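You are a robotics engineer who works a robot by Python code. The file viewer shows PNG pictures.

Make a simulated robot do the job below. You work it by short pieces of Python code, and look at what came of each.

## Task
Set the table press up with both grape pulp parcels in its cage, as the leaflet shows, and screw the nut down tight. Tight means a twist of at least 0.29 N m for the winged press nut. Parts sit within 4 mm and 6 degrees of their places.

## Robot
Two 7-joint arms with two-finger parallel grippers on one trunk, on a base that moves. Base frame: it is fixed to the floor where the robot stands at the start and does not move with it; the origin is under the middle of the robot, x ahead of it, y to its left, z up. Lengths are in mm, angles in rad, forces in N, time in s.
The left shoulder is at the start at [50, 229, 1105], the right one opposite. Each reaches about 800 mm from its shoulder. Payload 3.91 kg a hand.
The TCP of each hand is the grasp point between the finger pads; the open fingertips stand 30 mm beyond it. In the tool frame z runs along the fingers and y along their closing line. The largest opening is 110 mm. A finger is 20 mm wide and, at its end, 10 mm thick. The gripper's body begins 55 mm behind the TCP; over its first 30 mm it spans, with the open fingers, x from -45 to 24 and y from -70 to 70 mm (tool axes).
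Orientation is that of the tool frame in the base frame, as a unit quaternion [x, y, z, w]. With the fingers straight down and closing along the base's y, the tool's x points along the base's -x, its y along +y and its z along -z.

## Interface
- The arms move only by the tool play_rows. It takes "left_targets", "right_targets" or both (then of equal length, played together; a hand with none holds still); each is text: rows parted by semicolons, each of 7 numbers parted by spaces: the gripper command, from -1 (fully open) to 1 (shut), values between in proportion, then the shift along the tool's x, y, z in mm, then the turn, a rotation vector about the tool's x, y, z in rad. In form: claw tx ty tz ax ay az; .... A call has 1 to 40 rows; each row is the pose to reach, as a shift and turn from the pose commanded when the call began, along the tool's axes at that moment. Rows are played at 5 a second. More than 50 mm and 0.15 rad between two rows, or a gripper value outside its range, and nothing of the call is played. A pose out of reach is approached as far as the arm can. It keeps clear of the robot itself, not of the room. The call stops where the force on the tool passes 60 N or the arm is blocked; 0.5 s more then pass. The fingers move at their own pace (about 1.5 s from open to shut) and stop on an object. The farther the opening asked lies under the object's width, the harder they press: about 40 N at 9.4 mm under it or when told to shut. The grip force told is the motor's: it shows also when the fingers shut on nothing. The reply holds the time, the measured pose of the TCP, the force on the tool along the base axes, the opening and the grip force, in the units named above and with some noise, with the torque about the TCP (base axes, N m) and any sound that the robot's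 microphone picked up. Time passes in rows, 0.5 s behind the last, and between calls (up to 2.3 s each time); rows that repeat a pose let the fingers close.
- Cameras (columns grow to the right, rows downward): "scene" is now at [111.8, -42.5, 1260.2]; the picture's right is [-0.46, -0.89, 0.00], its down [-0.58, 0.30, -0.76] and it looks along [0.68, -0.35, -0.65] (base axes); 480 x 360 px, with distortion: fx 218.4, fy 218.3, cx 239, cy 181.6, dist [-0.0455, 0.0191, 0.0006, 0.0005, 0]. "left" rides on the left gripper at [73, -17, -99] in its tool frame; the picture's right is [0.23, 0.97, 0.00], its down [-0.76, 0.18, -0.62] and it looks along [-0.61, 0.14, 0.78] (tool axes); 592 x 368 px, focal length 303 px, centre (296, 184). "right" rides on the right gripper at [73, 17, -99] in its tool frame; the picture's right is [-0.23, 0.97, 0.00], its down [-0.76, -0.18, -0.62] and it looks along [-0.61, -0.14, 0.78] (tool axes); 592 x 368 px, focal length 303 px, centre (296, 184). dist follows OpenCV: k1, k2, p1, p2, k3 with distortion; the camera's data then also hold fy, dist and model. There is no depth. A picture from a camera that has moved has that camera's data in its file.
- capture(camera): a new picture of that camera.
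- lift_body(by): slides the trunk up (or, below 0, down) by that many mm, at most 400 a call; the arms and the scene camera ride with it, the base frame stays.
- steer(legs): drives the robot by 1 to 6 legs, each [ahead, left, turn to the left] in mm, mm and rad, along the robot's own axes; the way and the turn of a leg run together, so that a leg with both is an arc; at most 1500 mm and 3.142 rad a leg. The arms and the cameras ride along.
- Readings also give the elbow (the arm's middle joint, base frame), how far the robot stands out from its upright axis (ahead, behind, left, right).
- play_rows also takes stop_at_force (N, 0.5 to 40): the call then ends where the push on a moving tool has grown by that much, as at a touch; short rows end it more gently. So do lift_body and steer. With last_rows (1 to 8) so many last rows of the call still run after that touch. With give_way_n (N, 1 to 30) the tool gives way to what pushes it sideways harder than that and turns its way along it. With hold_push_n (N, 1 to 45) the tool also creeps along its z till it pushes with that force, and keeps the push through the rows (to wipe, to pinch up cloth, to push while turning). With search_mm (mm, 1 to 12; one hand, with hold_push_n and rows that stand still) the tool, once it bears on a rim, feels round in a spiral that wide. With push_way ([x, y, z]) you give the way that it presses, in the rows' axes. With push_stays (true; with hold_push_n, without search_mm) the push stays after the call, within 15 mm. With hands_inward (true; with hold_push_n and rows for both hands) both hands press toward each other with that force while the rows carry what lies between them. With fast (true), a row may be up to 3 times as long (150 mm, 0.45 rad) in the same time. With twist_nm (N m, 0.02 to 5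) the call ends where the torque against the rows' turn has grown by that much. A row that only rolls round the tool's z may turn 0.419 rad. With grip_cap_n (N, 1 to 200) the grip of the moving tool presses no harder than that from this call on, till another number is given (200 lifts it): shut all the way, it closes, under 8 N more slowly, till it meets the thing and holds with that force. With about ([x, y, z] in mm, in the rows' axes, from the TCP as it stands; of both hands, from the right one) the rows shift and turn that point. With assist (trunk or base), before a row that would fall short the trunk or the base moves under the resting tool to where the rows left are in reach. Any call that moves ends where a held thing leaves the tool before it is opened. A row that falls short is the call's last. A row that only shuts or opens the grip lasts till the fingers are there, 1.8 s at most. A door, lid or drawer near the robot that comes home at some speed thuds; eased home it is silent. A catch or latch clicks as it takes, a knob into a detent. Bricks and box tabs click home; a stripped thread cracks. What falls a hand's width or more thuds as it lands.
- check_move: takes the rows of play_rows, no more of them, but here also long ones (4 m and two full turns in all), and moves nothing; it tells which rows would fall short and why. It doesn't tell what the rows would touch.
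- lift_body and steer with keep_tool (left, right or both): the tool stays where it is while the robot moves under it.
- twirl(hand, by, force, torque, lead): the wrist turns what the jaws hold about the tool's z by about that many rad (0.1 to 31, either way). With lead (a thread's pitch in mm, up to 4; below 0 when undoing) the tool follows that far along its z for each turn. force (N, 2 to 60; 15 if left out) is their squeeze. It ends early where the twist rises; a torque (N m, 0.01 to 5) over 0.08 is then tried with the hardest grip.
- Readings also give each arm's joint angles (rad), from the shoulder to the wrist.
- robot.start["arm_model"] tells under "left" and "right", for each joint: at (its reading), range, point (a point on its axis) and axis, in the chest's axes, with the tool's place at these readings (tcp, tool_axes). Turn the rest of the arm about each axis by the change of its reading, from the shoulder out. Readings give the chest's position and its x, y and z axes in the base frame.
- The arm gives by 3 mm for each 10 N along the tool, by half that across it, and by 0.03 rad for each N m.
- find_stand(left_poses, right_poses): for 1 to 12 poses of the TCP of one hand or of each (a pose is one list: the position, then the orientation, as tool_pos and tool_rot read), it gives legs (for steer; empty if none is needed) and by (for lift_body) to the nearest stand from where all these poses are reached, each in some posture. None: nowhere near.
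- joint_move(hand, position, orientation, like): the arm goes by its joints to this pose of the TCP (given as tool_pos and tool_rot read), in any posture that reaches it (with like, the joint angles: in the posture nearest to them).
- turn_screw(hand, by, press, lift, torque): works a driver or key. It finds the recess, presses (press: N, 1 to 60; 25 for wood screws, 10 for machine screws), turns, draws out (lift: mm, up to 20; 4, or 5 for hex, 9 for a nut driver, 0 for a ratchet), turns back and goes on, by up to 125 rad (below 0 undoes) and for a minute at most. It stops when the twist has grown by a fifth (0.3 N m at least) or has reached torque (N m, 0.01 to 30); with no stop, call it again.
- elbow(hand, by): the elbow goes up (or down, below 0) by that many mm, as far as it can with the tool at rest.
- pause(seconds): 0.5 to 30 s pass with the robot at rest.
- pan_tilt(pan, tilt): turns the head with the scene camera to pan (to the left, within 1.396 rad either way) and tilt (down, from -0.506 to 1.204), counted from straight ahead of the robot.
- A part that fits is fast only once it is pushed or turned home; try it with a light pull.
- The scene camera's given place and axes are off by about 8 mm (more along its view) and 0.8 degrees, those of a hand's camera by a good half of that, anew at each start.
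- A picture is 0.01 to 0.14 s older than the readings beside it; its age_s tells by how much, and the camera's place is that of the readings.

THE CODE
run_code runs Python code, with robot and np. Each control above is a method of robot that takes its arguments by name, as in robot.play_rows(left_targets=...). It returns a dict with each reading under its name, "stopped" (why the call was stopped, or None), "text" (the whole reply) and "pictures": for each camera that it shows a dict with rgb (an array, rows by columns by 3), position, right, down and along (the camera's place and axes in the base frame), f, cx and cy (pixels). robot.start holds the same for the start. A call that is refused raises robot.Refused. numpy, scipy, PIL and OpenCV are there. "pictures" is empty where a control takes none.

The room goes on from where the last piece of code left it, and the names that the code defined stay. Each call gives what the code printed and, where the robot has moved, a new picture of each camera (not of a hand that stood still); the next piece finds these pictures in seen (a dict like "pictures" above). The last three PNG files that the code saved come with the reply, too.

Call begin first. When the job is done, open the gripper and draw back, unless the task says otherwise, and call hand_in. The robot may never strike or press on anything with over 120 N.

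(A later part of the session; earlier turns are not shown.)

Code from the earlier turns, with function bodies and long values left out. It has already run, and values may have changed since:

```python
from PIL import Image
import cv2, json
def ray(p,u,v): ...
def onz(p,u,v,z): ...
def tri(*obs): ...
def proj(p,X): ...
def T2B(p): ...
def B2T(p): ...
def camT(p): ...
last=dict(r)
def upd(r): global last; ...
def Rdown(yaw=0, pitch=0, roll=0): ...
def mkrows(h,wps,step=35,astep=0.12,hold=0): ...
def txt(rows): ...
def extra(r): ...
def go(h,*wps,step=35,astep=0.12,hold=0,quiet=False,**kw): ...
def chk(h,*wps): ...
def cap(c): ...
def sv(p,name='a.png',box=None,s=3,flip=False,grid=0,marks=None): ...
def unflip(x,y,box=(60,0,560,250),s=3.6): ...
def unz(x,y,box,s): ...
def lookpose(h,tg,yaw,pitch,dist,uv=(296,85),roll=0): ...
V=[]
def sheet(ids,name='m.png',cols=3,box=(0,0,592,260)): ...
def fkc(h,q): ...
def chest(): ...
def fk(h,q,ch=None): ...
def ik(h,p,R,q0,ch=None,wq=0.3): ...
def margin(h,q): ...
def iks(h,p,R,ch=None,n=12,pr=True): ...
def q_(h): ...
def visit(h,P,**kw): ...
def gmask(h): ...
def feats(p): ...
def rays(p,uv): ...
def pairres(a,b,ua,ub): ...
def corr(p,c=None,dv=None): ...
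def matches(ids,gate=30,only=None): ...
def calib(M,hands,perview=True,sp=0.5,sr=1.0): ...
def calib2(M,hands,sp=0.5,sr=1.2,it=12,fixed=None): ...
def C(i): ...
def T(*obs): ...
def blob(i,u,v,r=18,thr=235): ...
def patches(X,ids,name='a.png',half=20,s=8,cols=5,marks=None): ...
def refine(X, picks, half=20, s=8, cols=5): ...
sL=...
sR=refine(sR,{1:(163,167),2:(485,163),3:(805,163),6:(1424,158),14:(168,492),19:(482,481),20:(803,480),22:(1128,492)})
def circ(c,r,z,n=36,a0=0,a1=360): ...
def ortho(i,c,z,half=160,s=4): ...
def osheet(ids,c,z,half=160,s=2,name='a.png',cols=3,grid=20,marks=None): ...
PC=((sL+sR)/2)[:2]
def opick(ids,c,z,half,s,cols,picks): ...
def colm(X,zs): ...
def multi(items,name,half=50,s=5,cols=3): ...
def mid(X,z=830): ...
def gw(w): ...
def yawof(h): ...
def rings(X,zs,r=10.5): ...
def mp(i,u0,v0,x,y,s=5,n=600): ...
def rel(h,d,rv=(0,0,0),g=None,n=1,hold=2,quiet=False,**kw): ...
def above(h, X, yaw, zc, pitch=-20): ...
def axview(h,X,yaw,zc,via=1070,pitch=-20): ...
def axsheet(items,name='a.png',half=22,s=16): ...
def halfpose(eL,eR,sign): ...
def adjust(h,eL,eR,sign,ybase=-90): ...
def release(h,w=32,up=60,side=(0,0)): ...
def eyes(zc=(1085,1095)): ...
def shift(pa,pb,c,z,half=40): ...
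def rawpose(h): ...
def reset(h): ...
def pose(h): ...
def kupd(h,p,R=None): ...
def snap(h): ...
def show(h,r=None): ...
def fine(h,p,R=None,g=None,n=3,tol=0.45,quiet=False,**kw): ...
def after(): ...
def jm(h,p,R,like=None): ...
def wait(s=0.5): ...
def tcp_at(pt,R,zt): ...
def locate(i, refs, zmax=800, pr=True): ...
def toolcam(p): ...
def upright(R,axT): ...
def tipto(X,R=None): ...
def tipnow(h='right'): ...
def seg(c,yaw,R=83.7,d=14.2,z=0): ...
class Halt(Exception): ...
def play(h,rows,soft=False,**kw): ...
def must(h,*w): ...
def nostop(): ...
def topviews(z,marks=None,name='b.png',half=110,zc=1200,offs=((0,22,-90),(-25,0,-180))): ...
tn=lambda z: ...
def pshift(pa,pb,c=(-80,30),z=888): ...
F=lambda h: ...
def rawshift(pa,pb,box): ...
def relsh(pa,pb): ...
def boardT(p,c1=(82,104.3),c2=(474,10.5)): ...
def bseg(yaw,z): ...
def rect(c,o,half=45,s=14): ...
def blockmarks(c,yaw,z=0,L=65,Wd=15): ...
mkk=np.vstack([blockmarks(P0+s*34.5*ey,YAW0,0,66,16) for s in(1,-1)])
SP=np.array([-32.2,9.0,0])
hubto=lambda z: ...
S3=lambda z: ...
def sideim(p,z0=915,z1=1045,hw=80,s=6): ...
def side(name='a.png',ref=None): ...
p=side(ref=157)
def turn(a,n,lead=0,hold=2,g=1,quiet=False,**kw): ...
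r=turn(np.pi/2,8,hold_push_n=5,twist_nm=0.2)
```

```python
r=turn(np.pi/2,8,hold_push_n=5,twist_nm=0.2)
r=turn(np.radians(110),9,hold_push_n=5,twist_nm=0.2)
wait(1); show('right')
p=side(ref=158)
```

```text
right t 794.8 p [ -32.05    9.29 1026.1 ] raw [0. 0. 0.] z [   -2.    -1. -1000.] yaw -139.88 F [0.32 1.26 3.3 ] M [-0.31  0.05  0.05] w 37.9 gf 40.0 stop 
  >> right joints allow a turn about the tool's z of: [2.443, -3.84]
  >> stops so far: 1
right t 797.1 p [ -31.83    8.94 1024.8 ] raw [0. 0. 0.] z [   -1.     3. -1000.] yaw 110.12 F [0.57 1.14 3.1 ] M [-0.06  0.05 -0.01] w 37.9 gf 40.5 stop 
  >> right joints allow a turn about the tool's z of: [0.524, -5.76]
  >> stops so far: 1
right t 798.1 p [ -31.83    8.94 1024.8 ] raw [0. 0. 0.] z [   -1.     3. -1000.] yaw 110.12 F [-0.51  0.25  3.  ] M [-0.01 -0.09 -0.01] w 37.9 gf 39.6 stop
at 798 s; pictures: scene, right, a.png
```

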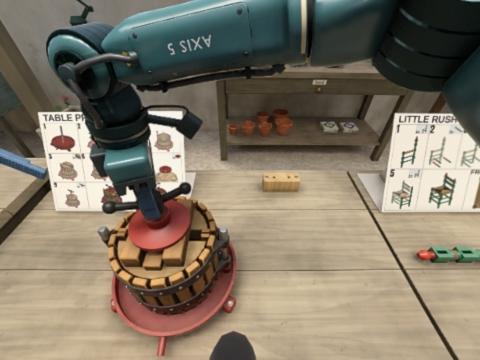

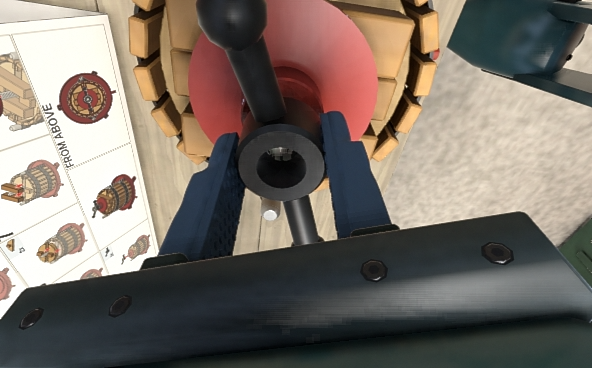

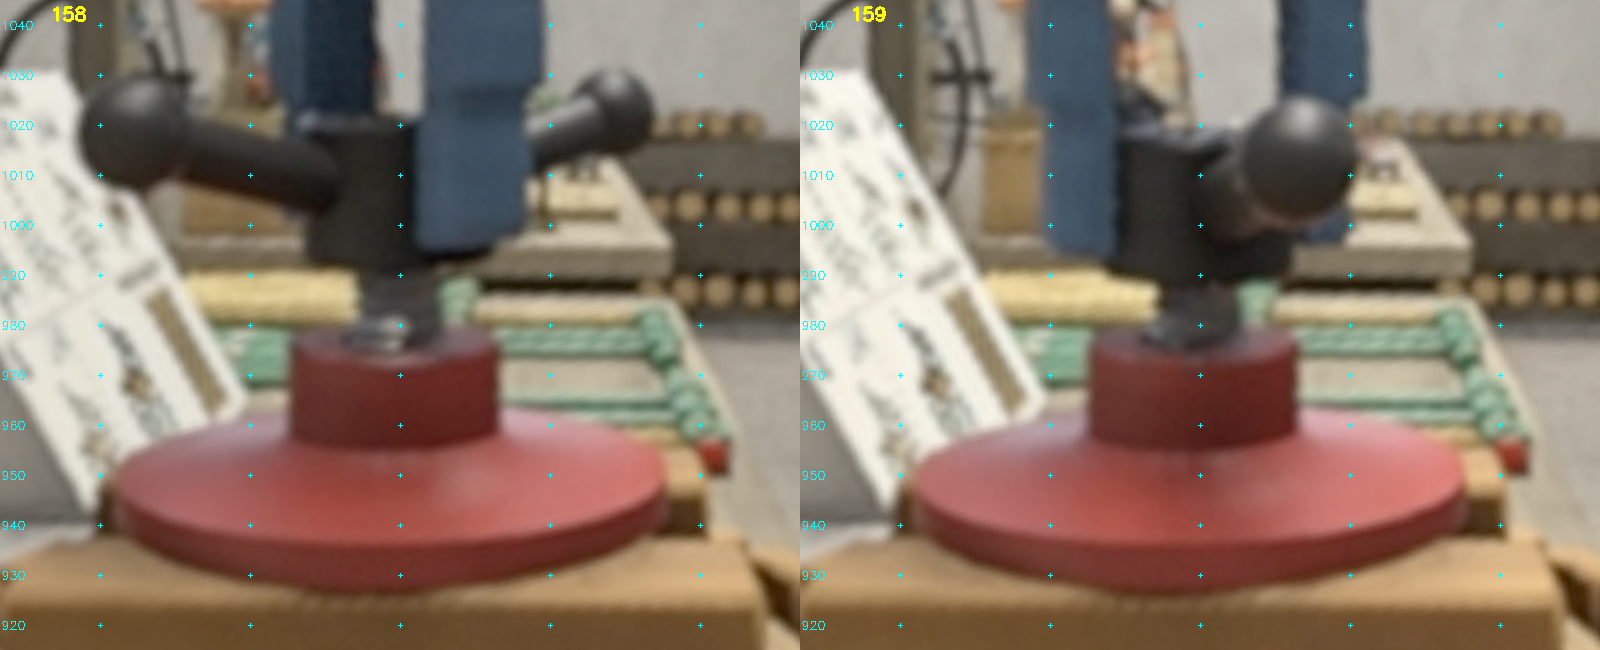

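```python
rel('right',[0,0,5],n=5,hold=2)
rel('right',[0,0,-3],n=2,hold=2)
NS=dict(yaw=-249.9,zt=1025.3,tot=290.)   # nut's grip yaw, TCP height for the grip, total turn
def release():
    rel('right',[0,0,0],g=gw(54),hold=3,quiet=True)
    assert last['right_grip_width']>48,last['right_grip_width']
    go('right',(S3(NS['zt']+39),None,gw(54)),step=20,hold=1,quiet=True,stop_at_force=None) if False else go('right',(S3(NS['zt']+39),None,gw(54)),step=20,hold=1,quiet=True)
    assert not last['stopped']
def back(a=180):
    turn(-np.radians(a),int(np.ceil(np.radians(a)/0.40)),g=gw(54),hold=1,quiet=True); assert not last['stopped']
    NS['yaw']+=a
def regrip():
    R=Rdown(NS['yaw'],0)
    go('right',(S3(NS['zt']+30),R,gw(54)),hold=1,quiet=True)
    go('right',(S3(NS['zt']),R,gw(54)),step=10,hold=1,quiet=True,stop_at_force=6); assert not last['stopped'],last['stopped']
    fine('right',S3(NS['zt']),R,gw(54),n=2,quiet=True)
    rel('right',[0,0,0],g=1,hold=4); assert 36<last['right_grip_width']<39.5
release(); show('right'); p=side(ref=159)
```

```text
right t 799.6 p [ -31.84    8.99 1027.18] raw [-0.02  0.05 -2.38] z [   -1.     3. -1000.] yaw 110.20 F [  2.21  -3.48 -10.3 ] M [ 0.07 -0.01  0.01] w 37.9 gf 39.9 stop 
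right t 800.5 p [ -31.85    9.01 1024.42] raw [-0.01  0.03  0.38] z [   -1.     3. -1000.] yaw 110.23 F [ 2.12 -0.67 -2.9 ] M [ 0.12 -0.1   0.05] w 37.9 gf 39.7 stop 
right t 802.8 p [ -32.39    8.87 1064.61] raw [-0.29 -0.21  0.49] z [   -1.     3. -1000.] yaw 110.25 F [-0.   -0.32  0.5 ] M [-0.03  0.    0.01] w 53.6 gf 0.1 stop
at 803 s; pictures: scene, right, a.png
```

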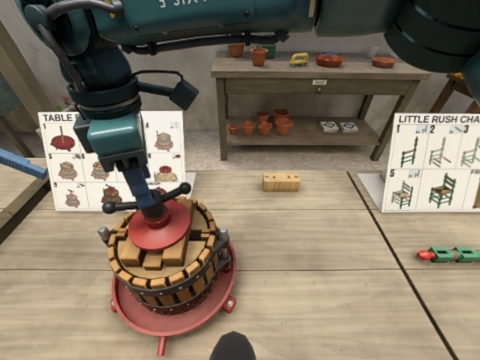

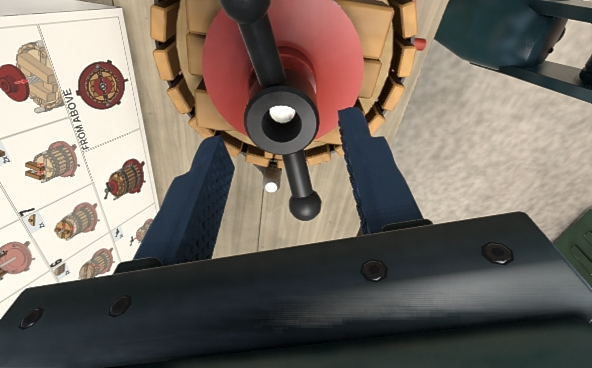

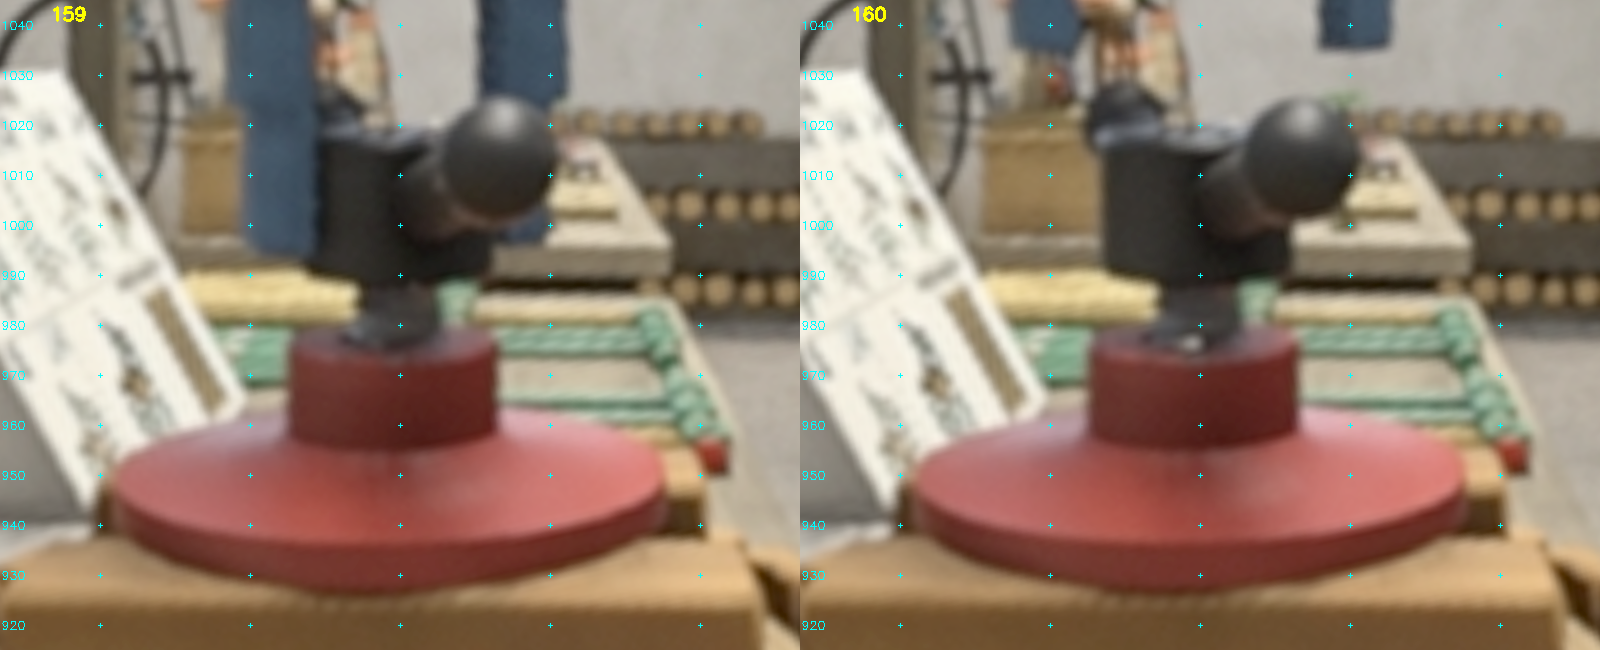

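```python
NS['zt']=1026.8
def stroke(a=180,tw=0.2,n=None):
    y0=yawof('right'); z0=pose('right')[0][2]
    r=turn(np.radians(a),n or int(np.ceil(np.radians(a)/0.22)),hold_push_n=3,twist_nm=tw,quiet=True)
    da=(y0-yawof('right')+90)%360-90
    NS['yaw']-=da; NS['tot']+=da; NS['zt']-=4*da/360
    print('turned %.1f tot %.0f zt %.1f'%(da,NS['tot'],NS['zt']),end=' '); show('right')
    if r['stopped'] or 'sound' in r['text'] or 'heard' in r['text']: extra(r)
    return r
back(); regrip(); r=stroke(100)
if not r['stopped']:
    release(); back(); regrip(); r=stroke(180)
p=side(ref=160)
```

```text
right t 809.5 p [ -32.14    8.75 1026.97] raw [ 0.63 -0.76  0.23] z [    1.    -2. -1000.] yaw -69.89 F [ 0.38 -2.4  -0.1 ] M [-0.   -0.03  0.  ] w 37.7 gf 40.2 stop 
turned 100.1 tot 390 zt 1025.7 right t 811.7 p [ -32.59    9.95 1025.9 ] raw [0. 0. 0.] z [    3.    -3. -1000.] yaw -170.04 F [-2.5  -0.72  2.8 ] M [0.01 0.06 0.04] w 37.7 gf 39.9 stop 
right t 820.5 p [ -32.09    9.12 1025.66] raw [-0.22  0.3  -1.16] z [   -1.    -0. -1000.] yaw 9.92 F [0.7  2.97 0.2 ] M [-0.05  0.03 -0.02] w 37.9 gf 40.1 stop 
turned 180.0 tot 570 zt 1023.7 right t 824.2 p [ -29.99   10.08 1023.  ] raw [0. 0. 0.] z [    4.    -1. -1000.] yaw -170.04 F [3.64 3.95 1.9 ] M [-0.14 -0.21 -0.06] w 37.9 gf 40.0 stop
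at 824 s; pictures: scene, right, a.png
```

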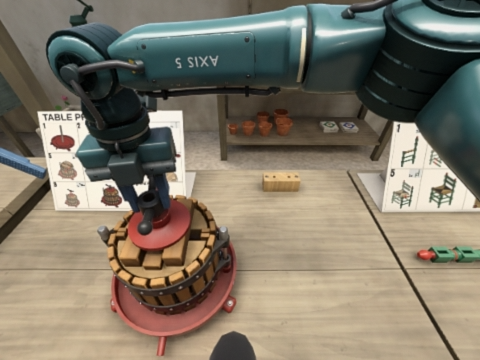

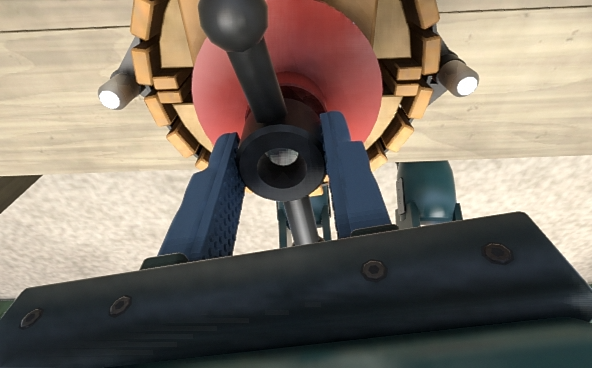

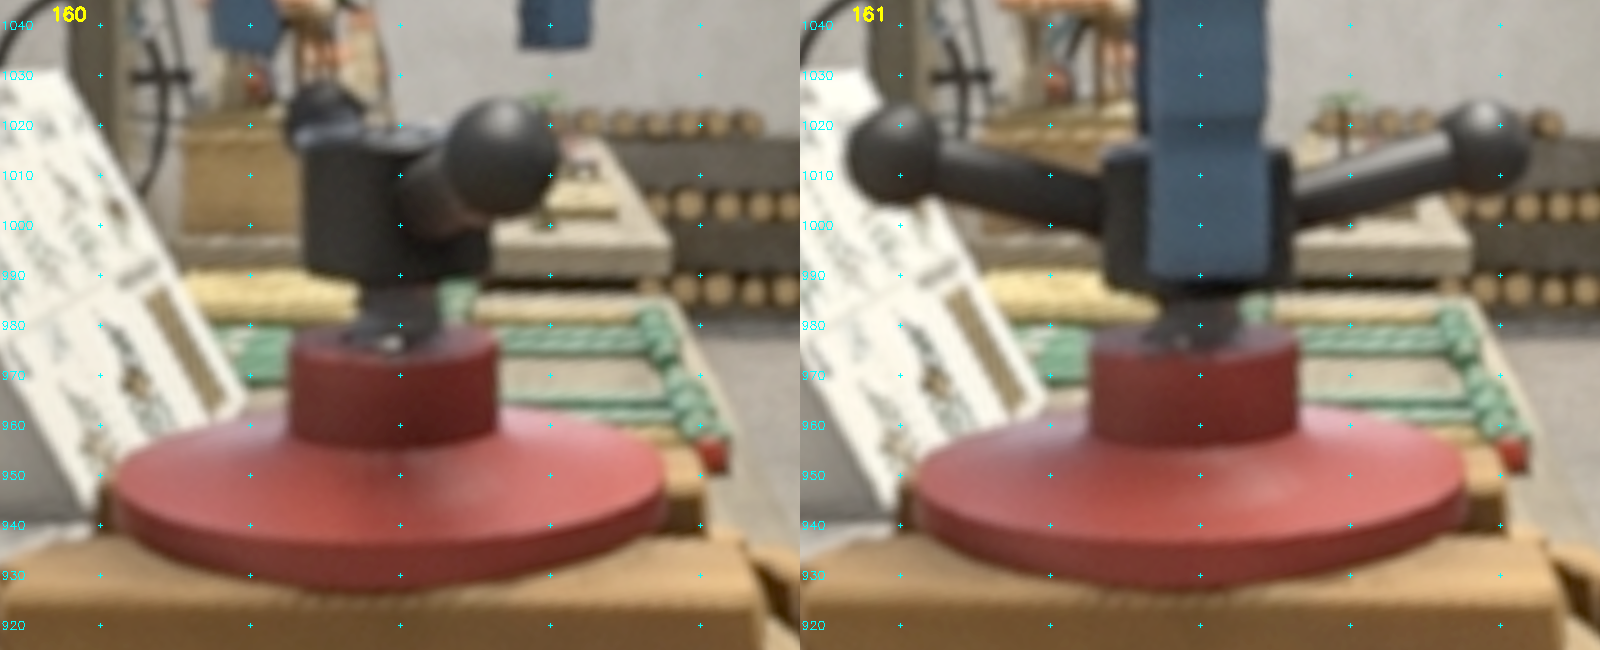

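```python
for k in range(4):
    release(); back(); regrip(); r=stroke(180)
    if r['stopped'] or np.hypot(*F('right')[:2])>10: break
p=side(ref=161)
```

```text
right t 833.7 p [ -31.85    8.74 1023.73] raw [ 0.56 -0.78 -0.03] z [   -0.    -2. -1000.] yaw 9.91 F [ 0.03 -0.09 -0.6 ] M [ 0.01  0.12 -0.01] w 37.9 gf 40.0 stop 
turned 179.7 tot 750 zt 1021.7 right t 837.3 p [ -32.46    8.63 1021.5 ] raw [0. 0. 0.] z [   -4.     1. -1000.] yaw -169.81 F [-5.32 -3.03  2.6 ] M [ 0.28 -0.17  0.05] w 37.9 gf 39.5 stop 
right t 846.8 p [ -32.12    8.9  1021.73] raw [-0.34  0.36 -0.93] z [    2.     2. -1000.] yaw 10.21 F [ 0.16 -0.16  0.1 ] M [ 0.04  0.06 -0.01] w 38.1 gf 40.0 stop 
turned 180.1 tot 930 zt 1019.7 right t 850.4 p [ -32.62    8.79 1018.5 ] raw [0. 0. 0.] z [   -3.    -3. -1000.] yaw -169.93 F [0.29 2.94 2.5 ] M [-0.27  0.03  0.08] w 38.1 gf 39.8 stop 
right t 859.1 p [ -32.13    8.82 1019.89] raw [0.11 0.06 0.31] z [   -0.    -1. -1000.] yaw 10.08 F [0.51 2.59 0.4 ] M [-0.04  0.08 -0.05] w 37.7 gf 40.5 stop 
turned 180.3 tot 1110 zt 1017.7 right t 862.7 p [ -31.95    9.01 1018.  ] raw [0. 0. 0.] z [   -0.     2. -1000.] yaw -170.27 F [-0.82  1.84  1.9 ] M [ 0.21 -0.04  0.  ] w 37.7 gf 39.9 stop 
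right t 871.4 p [ -32.09    9.22 1017.96] raw [0.13 0.42 0.54] z [   -2.    -1. -1000.] yaw 9.85 F [-0.38 -1.07 -1.  ] M [-0.02 -0.03  0.02] w 37.7 gf 40.4 stop 
turned 180.3 tot 1291 zt 1015.7 right t 875.0 p [ -32.4     8.75 1015.6 ] raw [0. 0. 0.] z [    6.     1. -1000.] yaw -170.50 F [-1.61  0.1   3.4 ] M [ 0.02 -0.27  0.05] w 37.7 gf 39.6 stop
at 875 s; pictures: scene, right, a.png
```

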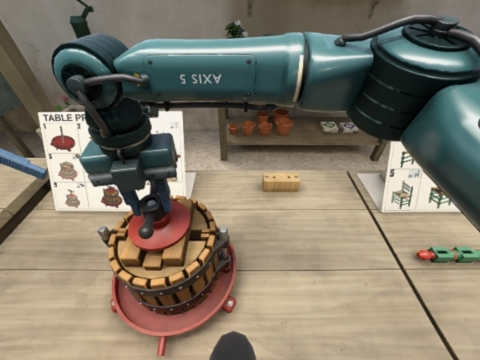

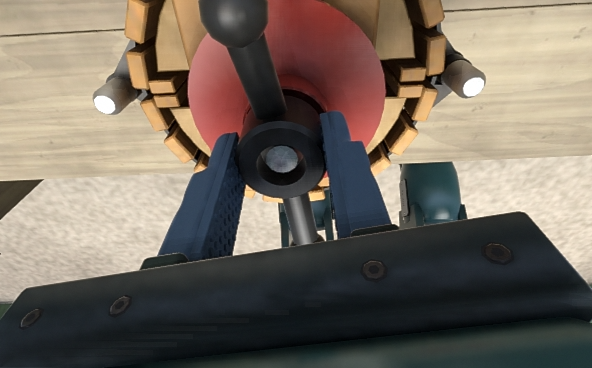

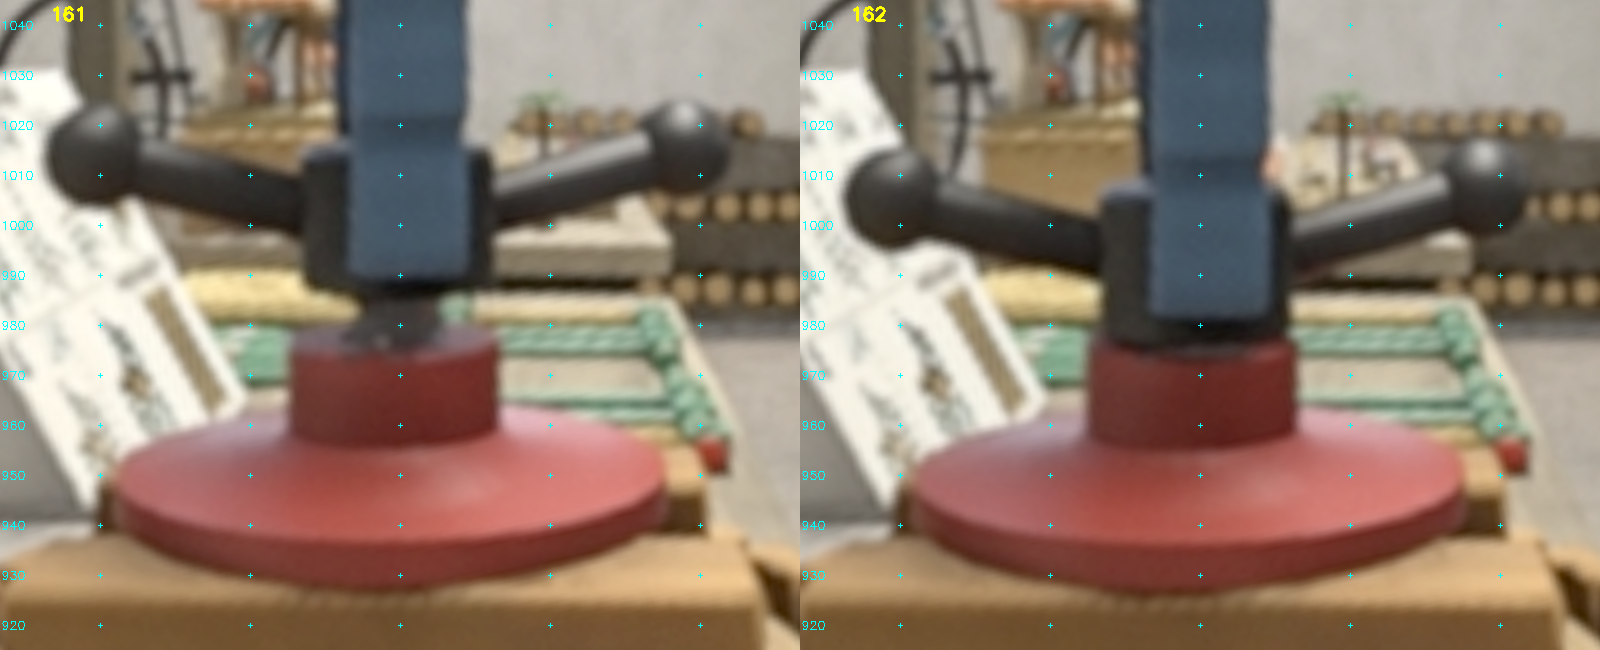

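```python
for k in range(2):
    release(); back(); regrip(); r=stroke(180,0.2,26)
    if r['stopped'] or np.hypot(*F('right')[:2])>10: break
p=side(ref=162)
```

```text
right t 883.5 p [ -32.5     9.19 1015.59] raw [-1.04  0.13 -0.19] z [   -1.     0. -1000.] yaw 9.35 F [-3.13 -1.99  1.3 ] M [-0.    0.04 -0.02] w 37.8 gf 40.1 stop 
turned 170.1 tot 1461 zt 1013.8 right t 889.2 p [ -30.88    8.94 1012.6 ] raw [0. 0. 0.] z [   -2.    -1. -1000.] yaw -160.75 F [-0.22  0.66  0.  ] M [-0.02 -0.01 -0.24] w 37.8 gf 40.3 stop stopped in row 26 (right hand): the torque grew by the amount asked; t
  >> right joints allow a turn about the tool's z of: [1.92, -4.189]
  >> stops so far: 1
  >> stopped in row 26 (right hand): the torque grew by the amount asked; the commanded pose is now the measured one
at 889 s; pictures: scene, right, a.png
```

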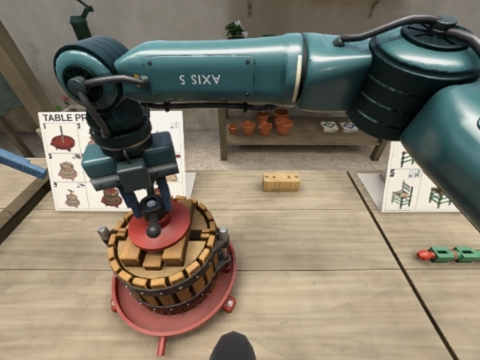

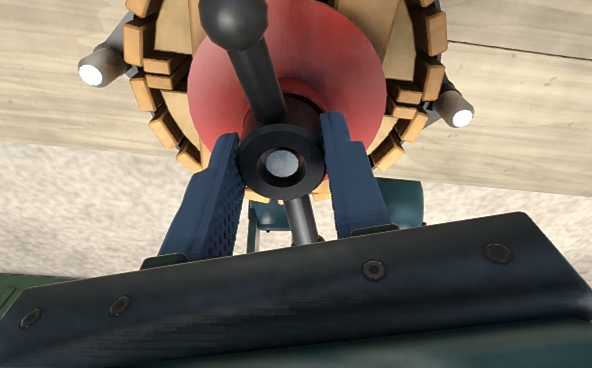

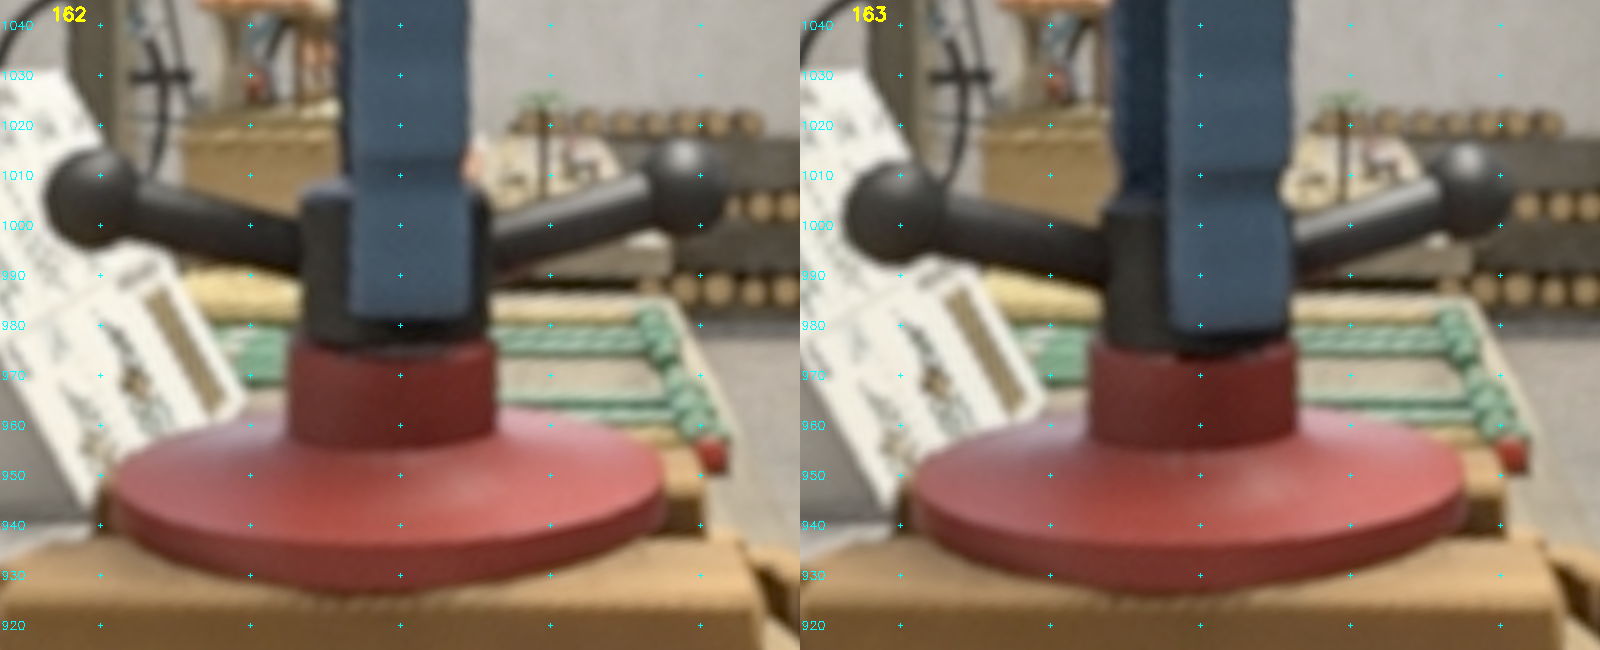

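```python
def Mz(n=4):
    v=[]
    for k in range(n):
        upd(robot.pause(seconds=0.5)); v.append(last['right_torque'][2])
    return np.round(v,2)
print(Mz(), yawof('right'))
log=[]
for k in range(6):
    r=turn(np.radians(1.5),2,lead=4,hold=2,quiet=True)
    m=Mz(2); log.append((yawof('right'),m)); print(k,'yaw %.2f'%yawof('right'),last['right_joint angles'][6],r['right_torque'][2],m,np.round(F('right'),1),r['stopped'])
    if r['stopped'] or 'sound' in r['text']: extra(r)
    if abs(m.mean())>0.42 or r['stopped']: break
```

```text
[-0.29 -0.26 -0.23 -0.18] -160.74863855642704
0 yaw -160.86 1.183 0.3 [0.27 0.27] [-0.3 -0.2  2.9] None
1 yaw -162.45 1.213 0.35 [0.31 0.33] [-0.1  3.1  0.1] None
2 yaw -163.95 1.236 0.37 [0.37 0.28] [0.4 3.2 0.3] None
3 yaw -165.42 1.26 0.4 [0.37 0.34] [0.7 2.7 0. ] None
4 yaw -166.89 1.286 0.43 [0.37 0.39] [1.  2.6 1.5] None
5 yaw -168.33 1.311 0.44 [0.4  0.36] [0.9 2.5 0.4] None
at 903 s; pictures: scene, right
```

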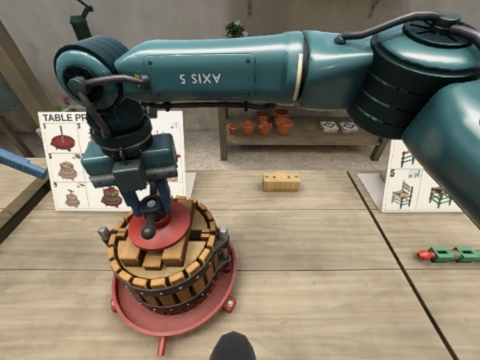

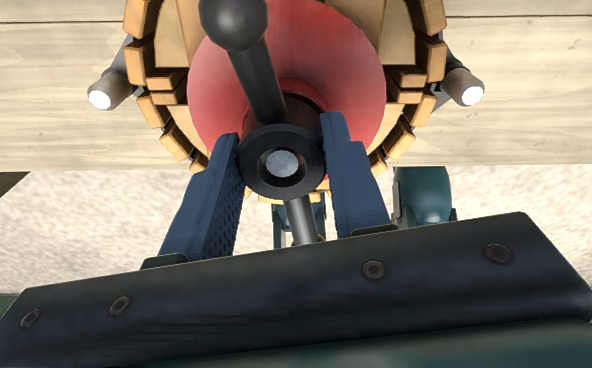

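```python
for k in range(2):
    r=turn(np.radians(1.5),2,lead=4,hold=2,quiet=True)
    m=Mz(3); print(k,'yaw %.2f'%yawof('right'),r['right_torque'][2],m,np.round(F('right'),1),r['stopped']); extra(r)
    if abs(m.mean())>0.46 or r['stopped']: break
pa=snap('right'); print(pa['id'],yawof('right'))
NS['yaw']=yawof('right'); NS['zt']=1013.5
release(); show('right'); extra(last)
pb=snap('right'); print(pb['id'])
p=side(ref=163)
osheet([pa['id'],pb['id']],SP,1003,80,5,'b.png',2,20)
```

```text
0 yaw -169.82 0.46 [0.43 0.38 0.37] [0.9 0.4 0.2] None
  >> right joints allow a turn about the tool's z of: [1.745, -4.363]
  >> stops so far: 1
1 yaw -171.35 0.48 [0.5  0.41 0.41] [2.6 0.2 0.3] None
  >> right joints allow a turn about the tool's z of: [1.92, -4.363]
  >> stops so far: 1
164 -171.3529863347939
right t 910.0 p [ -32.06    8.82 1053.14] raw [ 0.3  -0.38  1.36] z [   -3.    -0. -1000.] yaw -171.56 F [1.04 0.03 0.4 ] M [ 0.03 -0.03  0.02] w 53.7 gf 0.1 stop 
  >> right joints allow a turn about the tool's z of: [1.745, -4.363]
  >> stops so far: 1
165
at 910 s; pictures: scene, right, a.png, b.png
```

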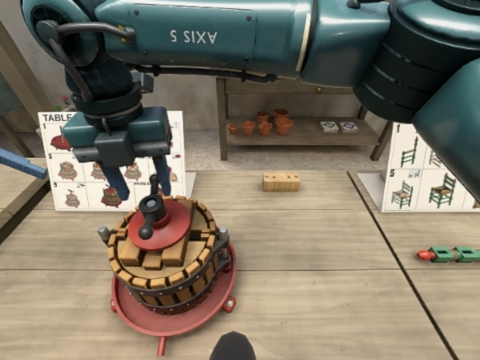

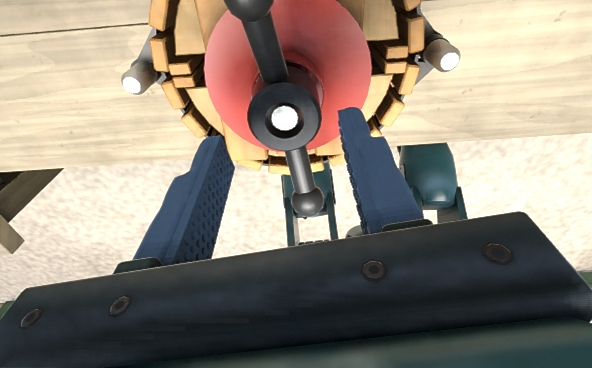

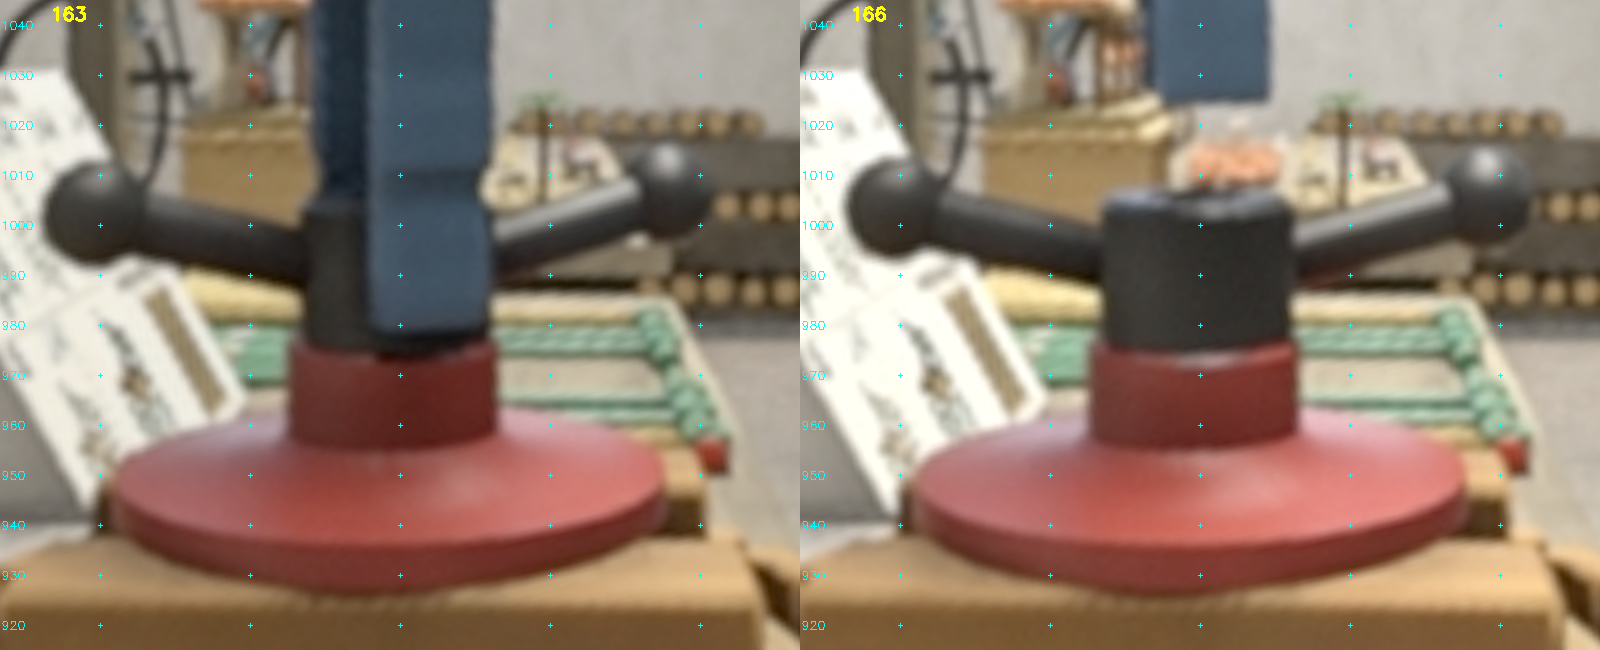

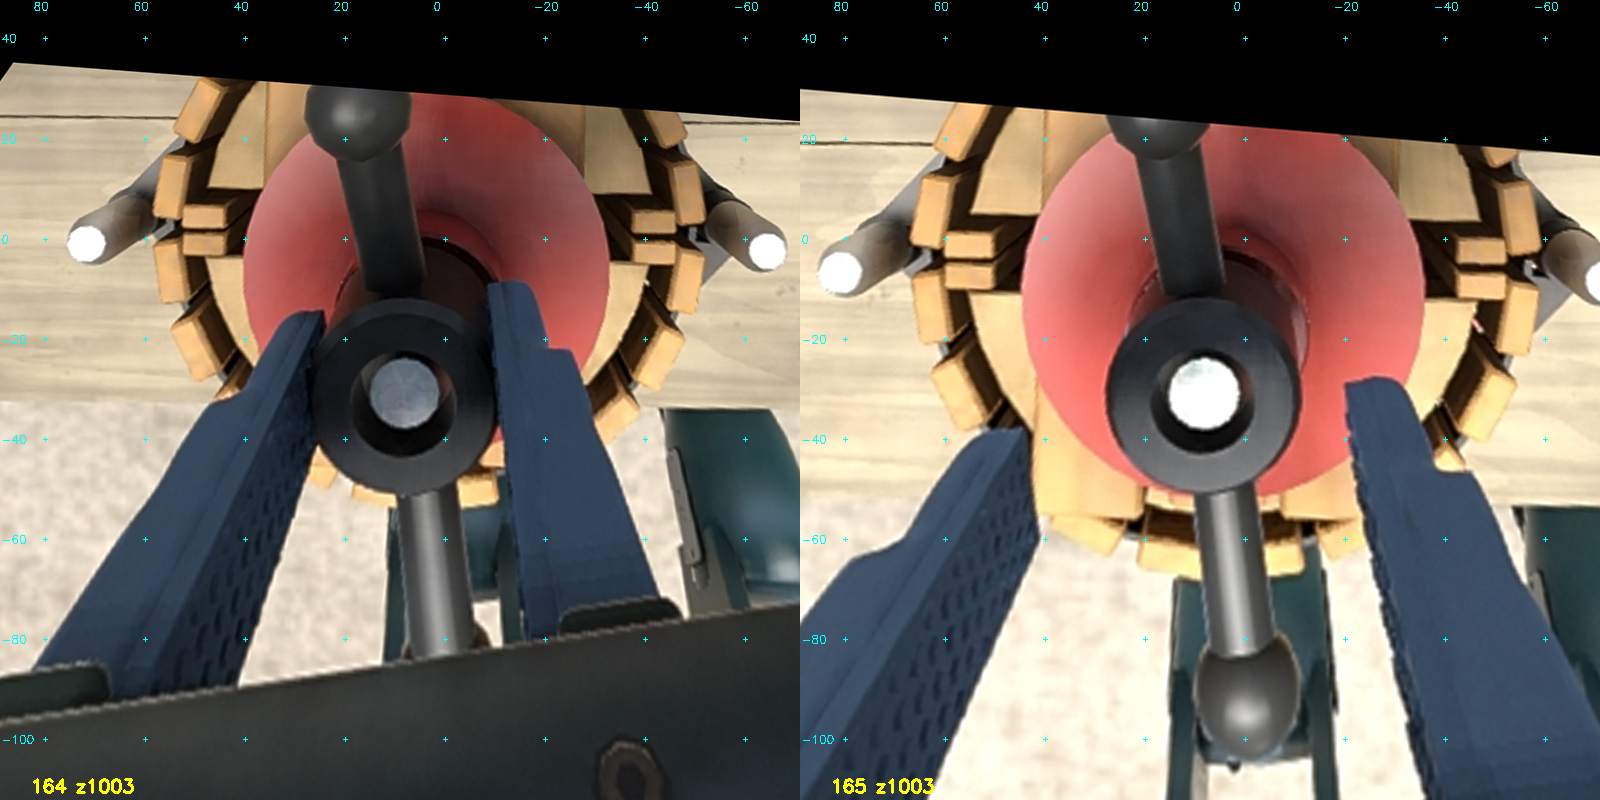

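```python
go('left',(np.array([-40,330,1100]),Rdown(268,10)),astep=0.14,quiet=True)
go('left',(np.array([-64,340,1100]),Rdown(150,0)),astep=0.14,hold=1)
go('right',(S3(1110),None,-1),hold=2)
ids=topviews(940,mkk,'a.png',half=125,zc=1235,offs=((0,22,-90),(-25,0,-180)))
osheet(ids,PC,930,135,3,'b.png',2,20,marks=np.array([sL[:2],sR[:2]]))
```

```text
left t 915.1 p [ -63.21  338.68 1098.73] raw [ 0.14 -0.24 -0.23] z [    0.     2. -1000.] yaw 149.72 F [-0.25  0.76 -0.5 ] M [-0.02  0.   -0.02] w 109.8 gf 0.1 stop 
  >> left joints allow a turn about the tool's z of: [2.793, -3.142]
  >> stops so far: 1
right t 916.1 p [ -33.15    8.66 1109.92] raw [-1.56 -0.57 -0.12] z [   -4.     1. -1000.] yaw -171.72 F [-0.38  0.82  0.3 ] M [0.01 0.03 0.  ] w 110.0 gf 0.0 stop 
  >> right joints allow a turn about the tool's z of: [1.745, -4.363]
  >> stops so far: 1
167 [ -53.68   11.49 1116.9 ] 1.0
168 [ -76.86   30.63 1116.24] 0.9
at 922 s; pictures: scene, right, left, a.png, b.png
```

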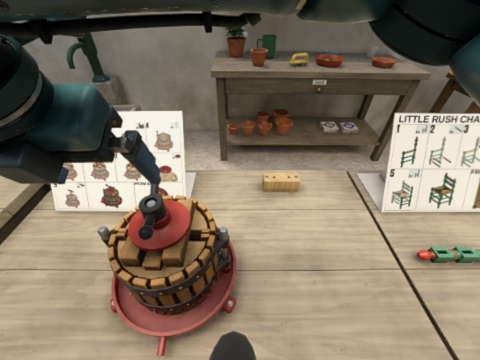

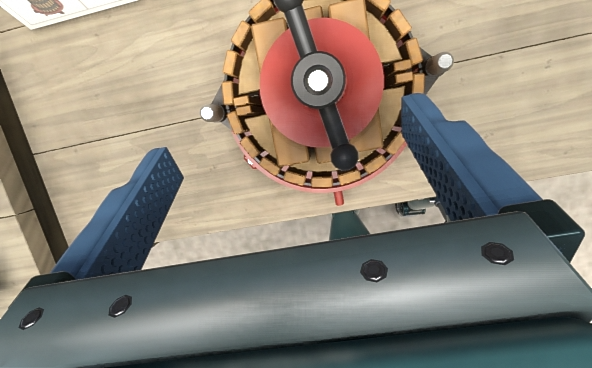

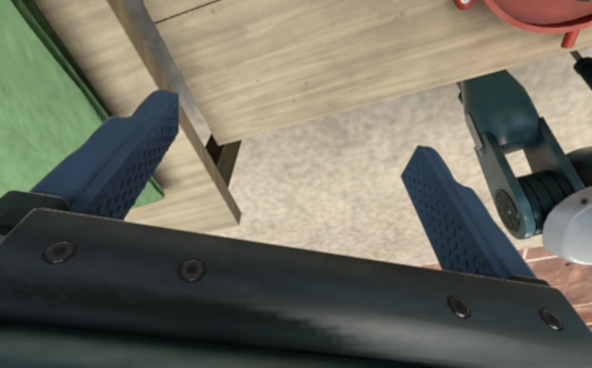

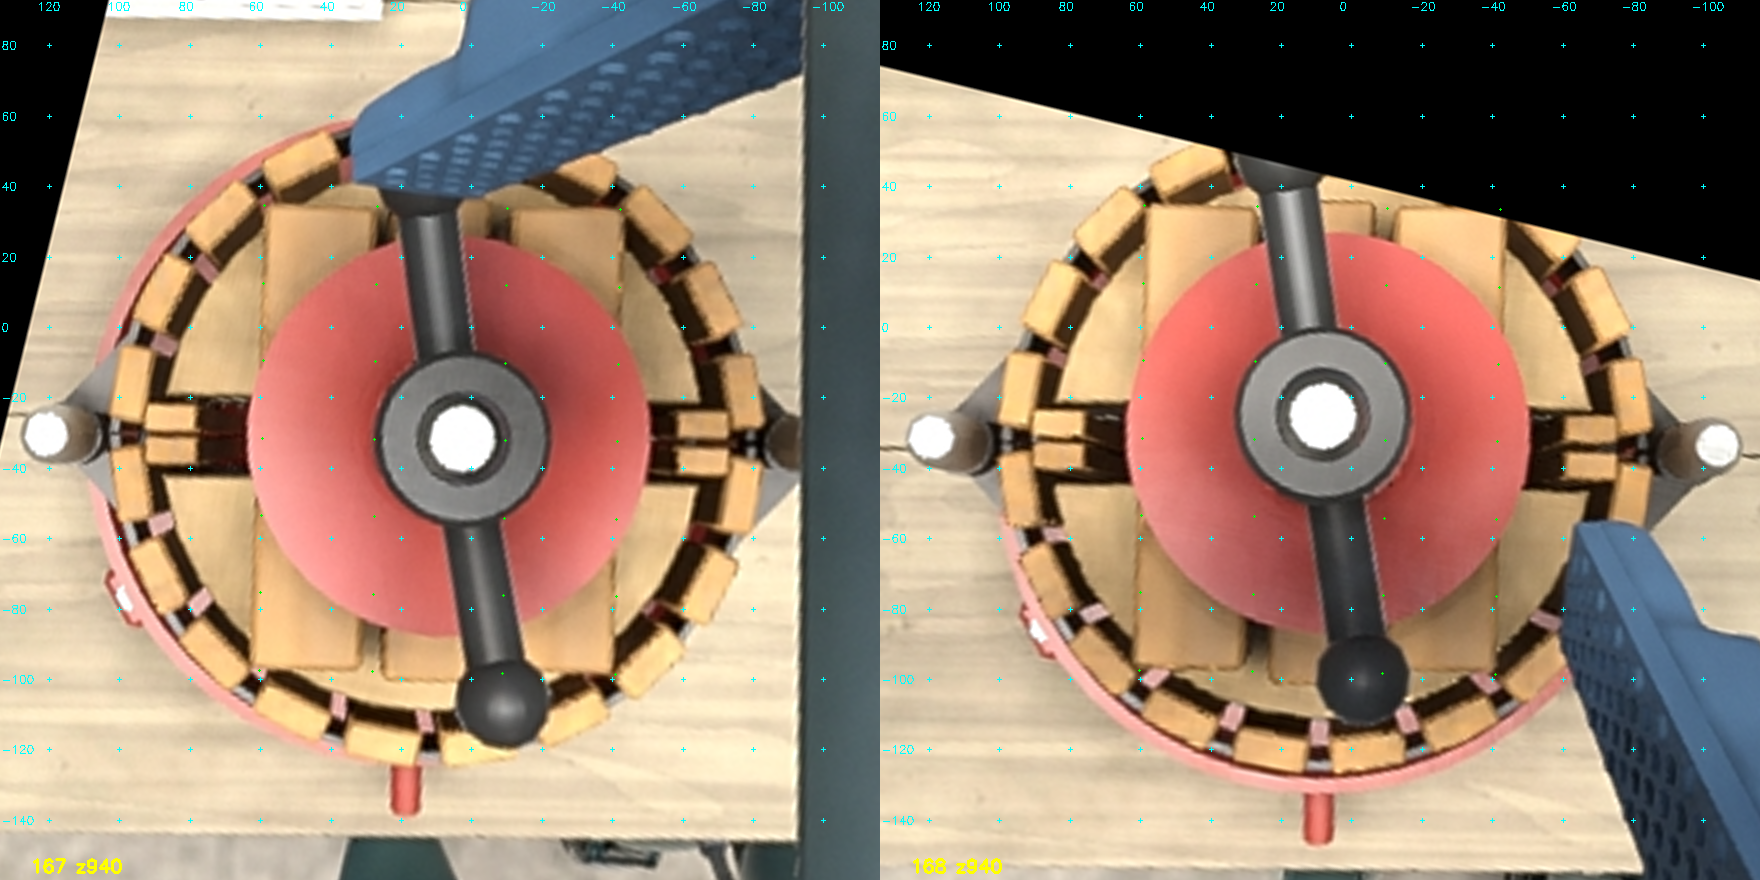

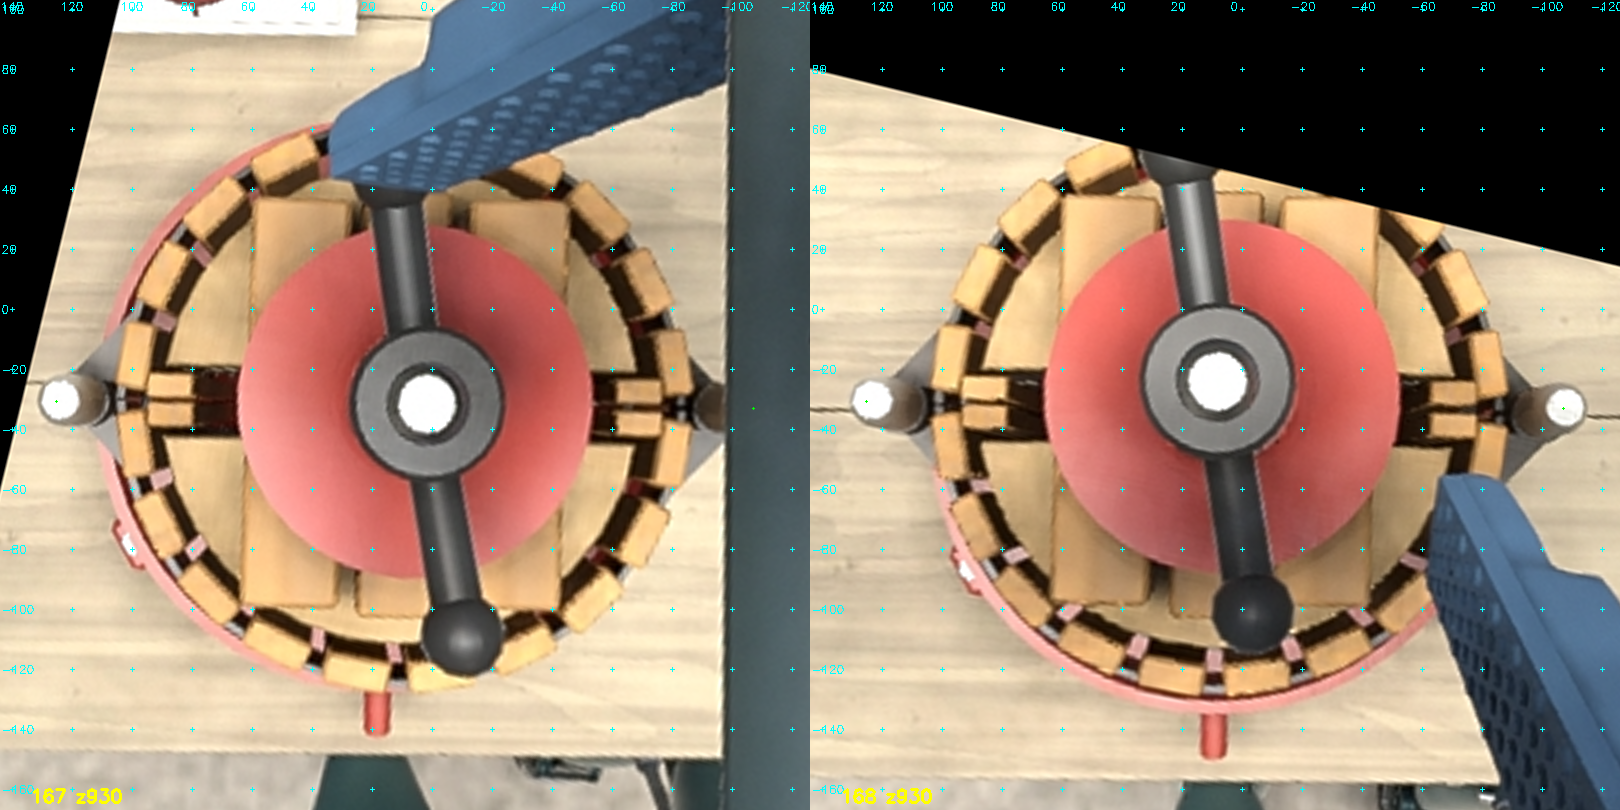

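```python
go('right',(np.array([-40,-40,1140]),Rdown(-150,0),-1),astep=0.14,quiet=True)
go('right',(np.array([-20,-330,1090]),Rdown(-90,0),-1),astep=0.14,hold=2)
wait(2)
s=cap('scene')
sv(s,'a.png',(30,100,310,360),4)
# best stored view of the leaflet's top-view picture
best=[]
tg=np.array([190,70,780.])
for i in range(len(V)) if isinstance(V,list) else V:
    try:
        c=C(i); d=tg-c['position']; uv=np.ravel(proj(c,tg))
        if d@c['along']>0 and 60<uv[0]<530 and 30<uv[1]<150: best.append((round(np.linalg.norm(d)),i,np.round(uv)))
    except Exception as e: pass
best.sort(key=lambda b:b[0]); print(best[:8])
sv(V[best[0][1]],'b.png',s=2.5,flip=True)
```

```text
right t 925.4 p [ -23.8  -328.84 1090.27] raw [-0.43  0.13  0.03] z [    7.    -3. -1000.] yaw -90.05 F [ 0.73 -0.29  0.5 ] M [ 0.03 -0.   -0.01] w 110.0 gf 0.1 stop 
  >> right joints allow a turn about the tool's z of: [3.491, -2.618]
  >> stops so far: 1
[(217, 129, array([218., 123.])), (395, 41, array([519.,  93.])), (419, 102, array([138.,  63.])), (470, 4, array([110.,  51.])), (475, 103, array([496.,  43.])), (476, 145, array([350., 104.])), (478, 111, array([497.,  46.])), (481, 146, array([350., 101.]))]
at 927 s; pictures: scene, right, a.png, b.png
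```

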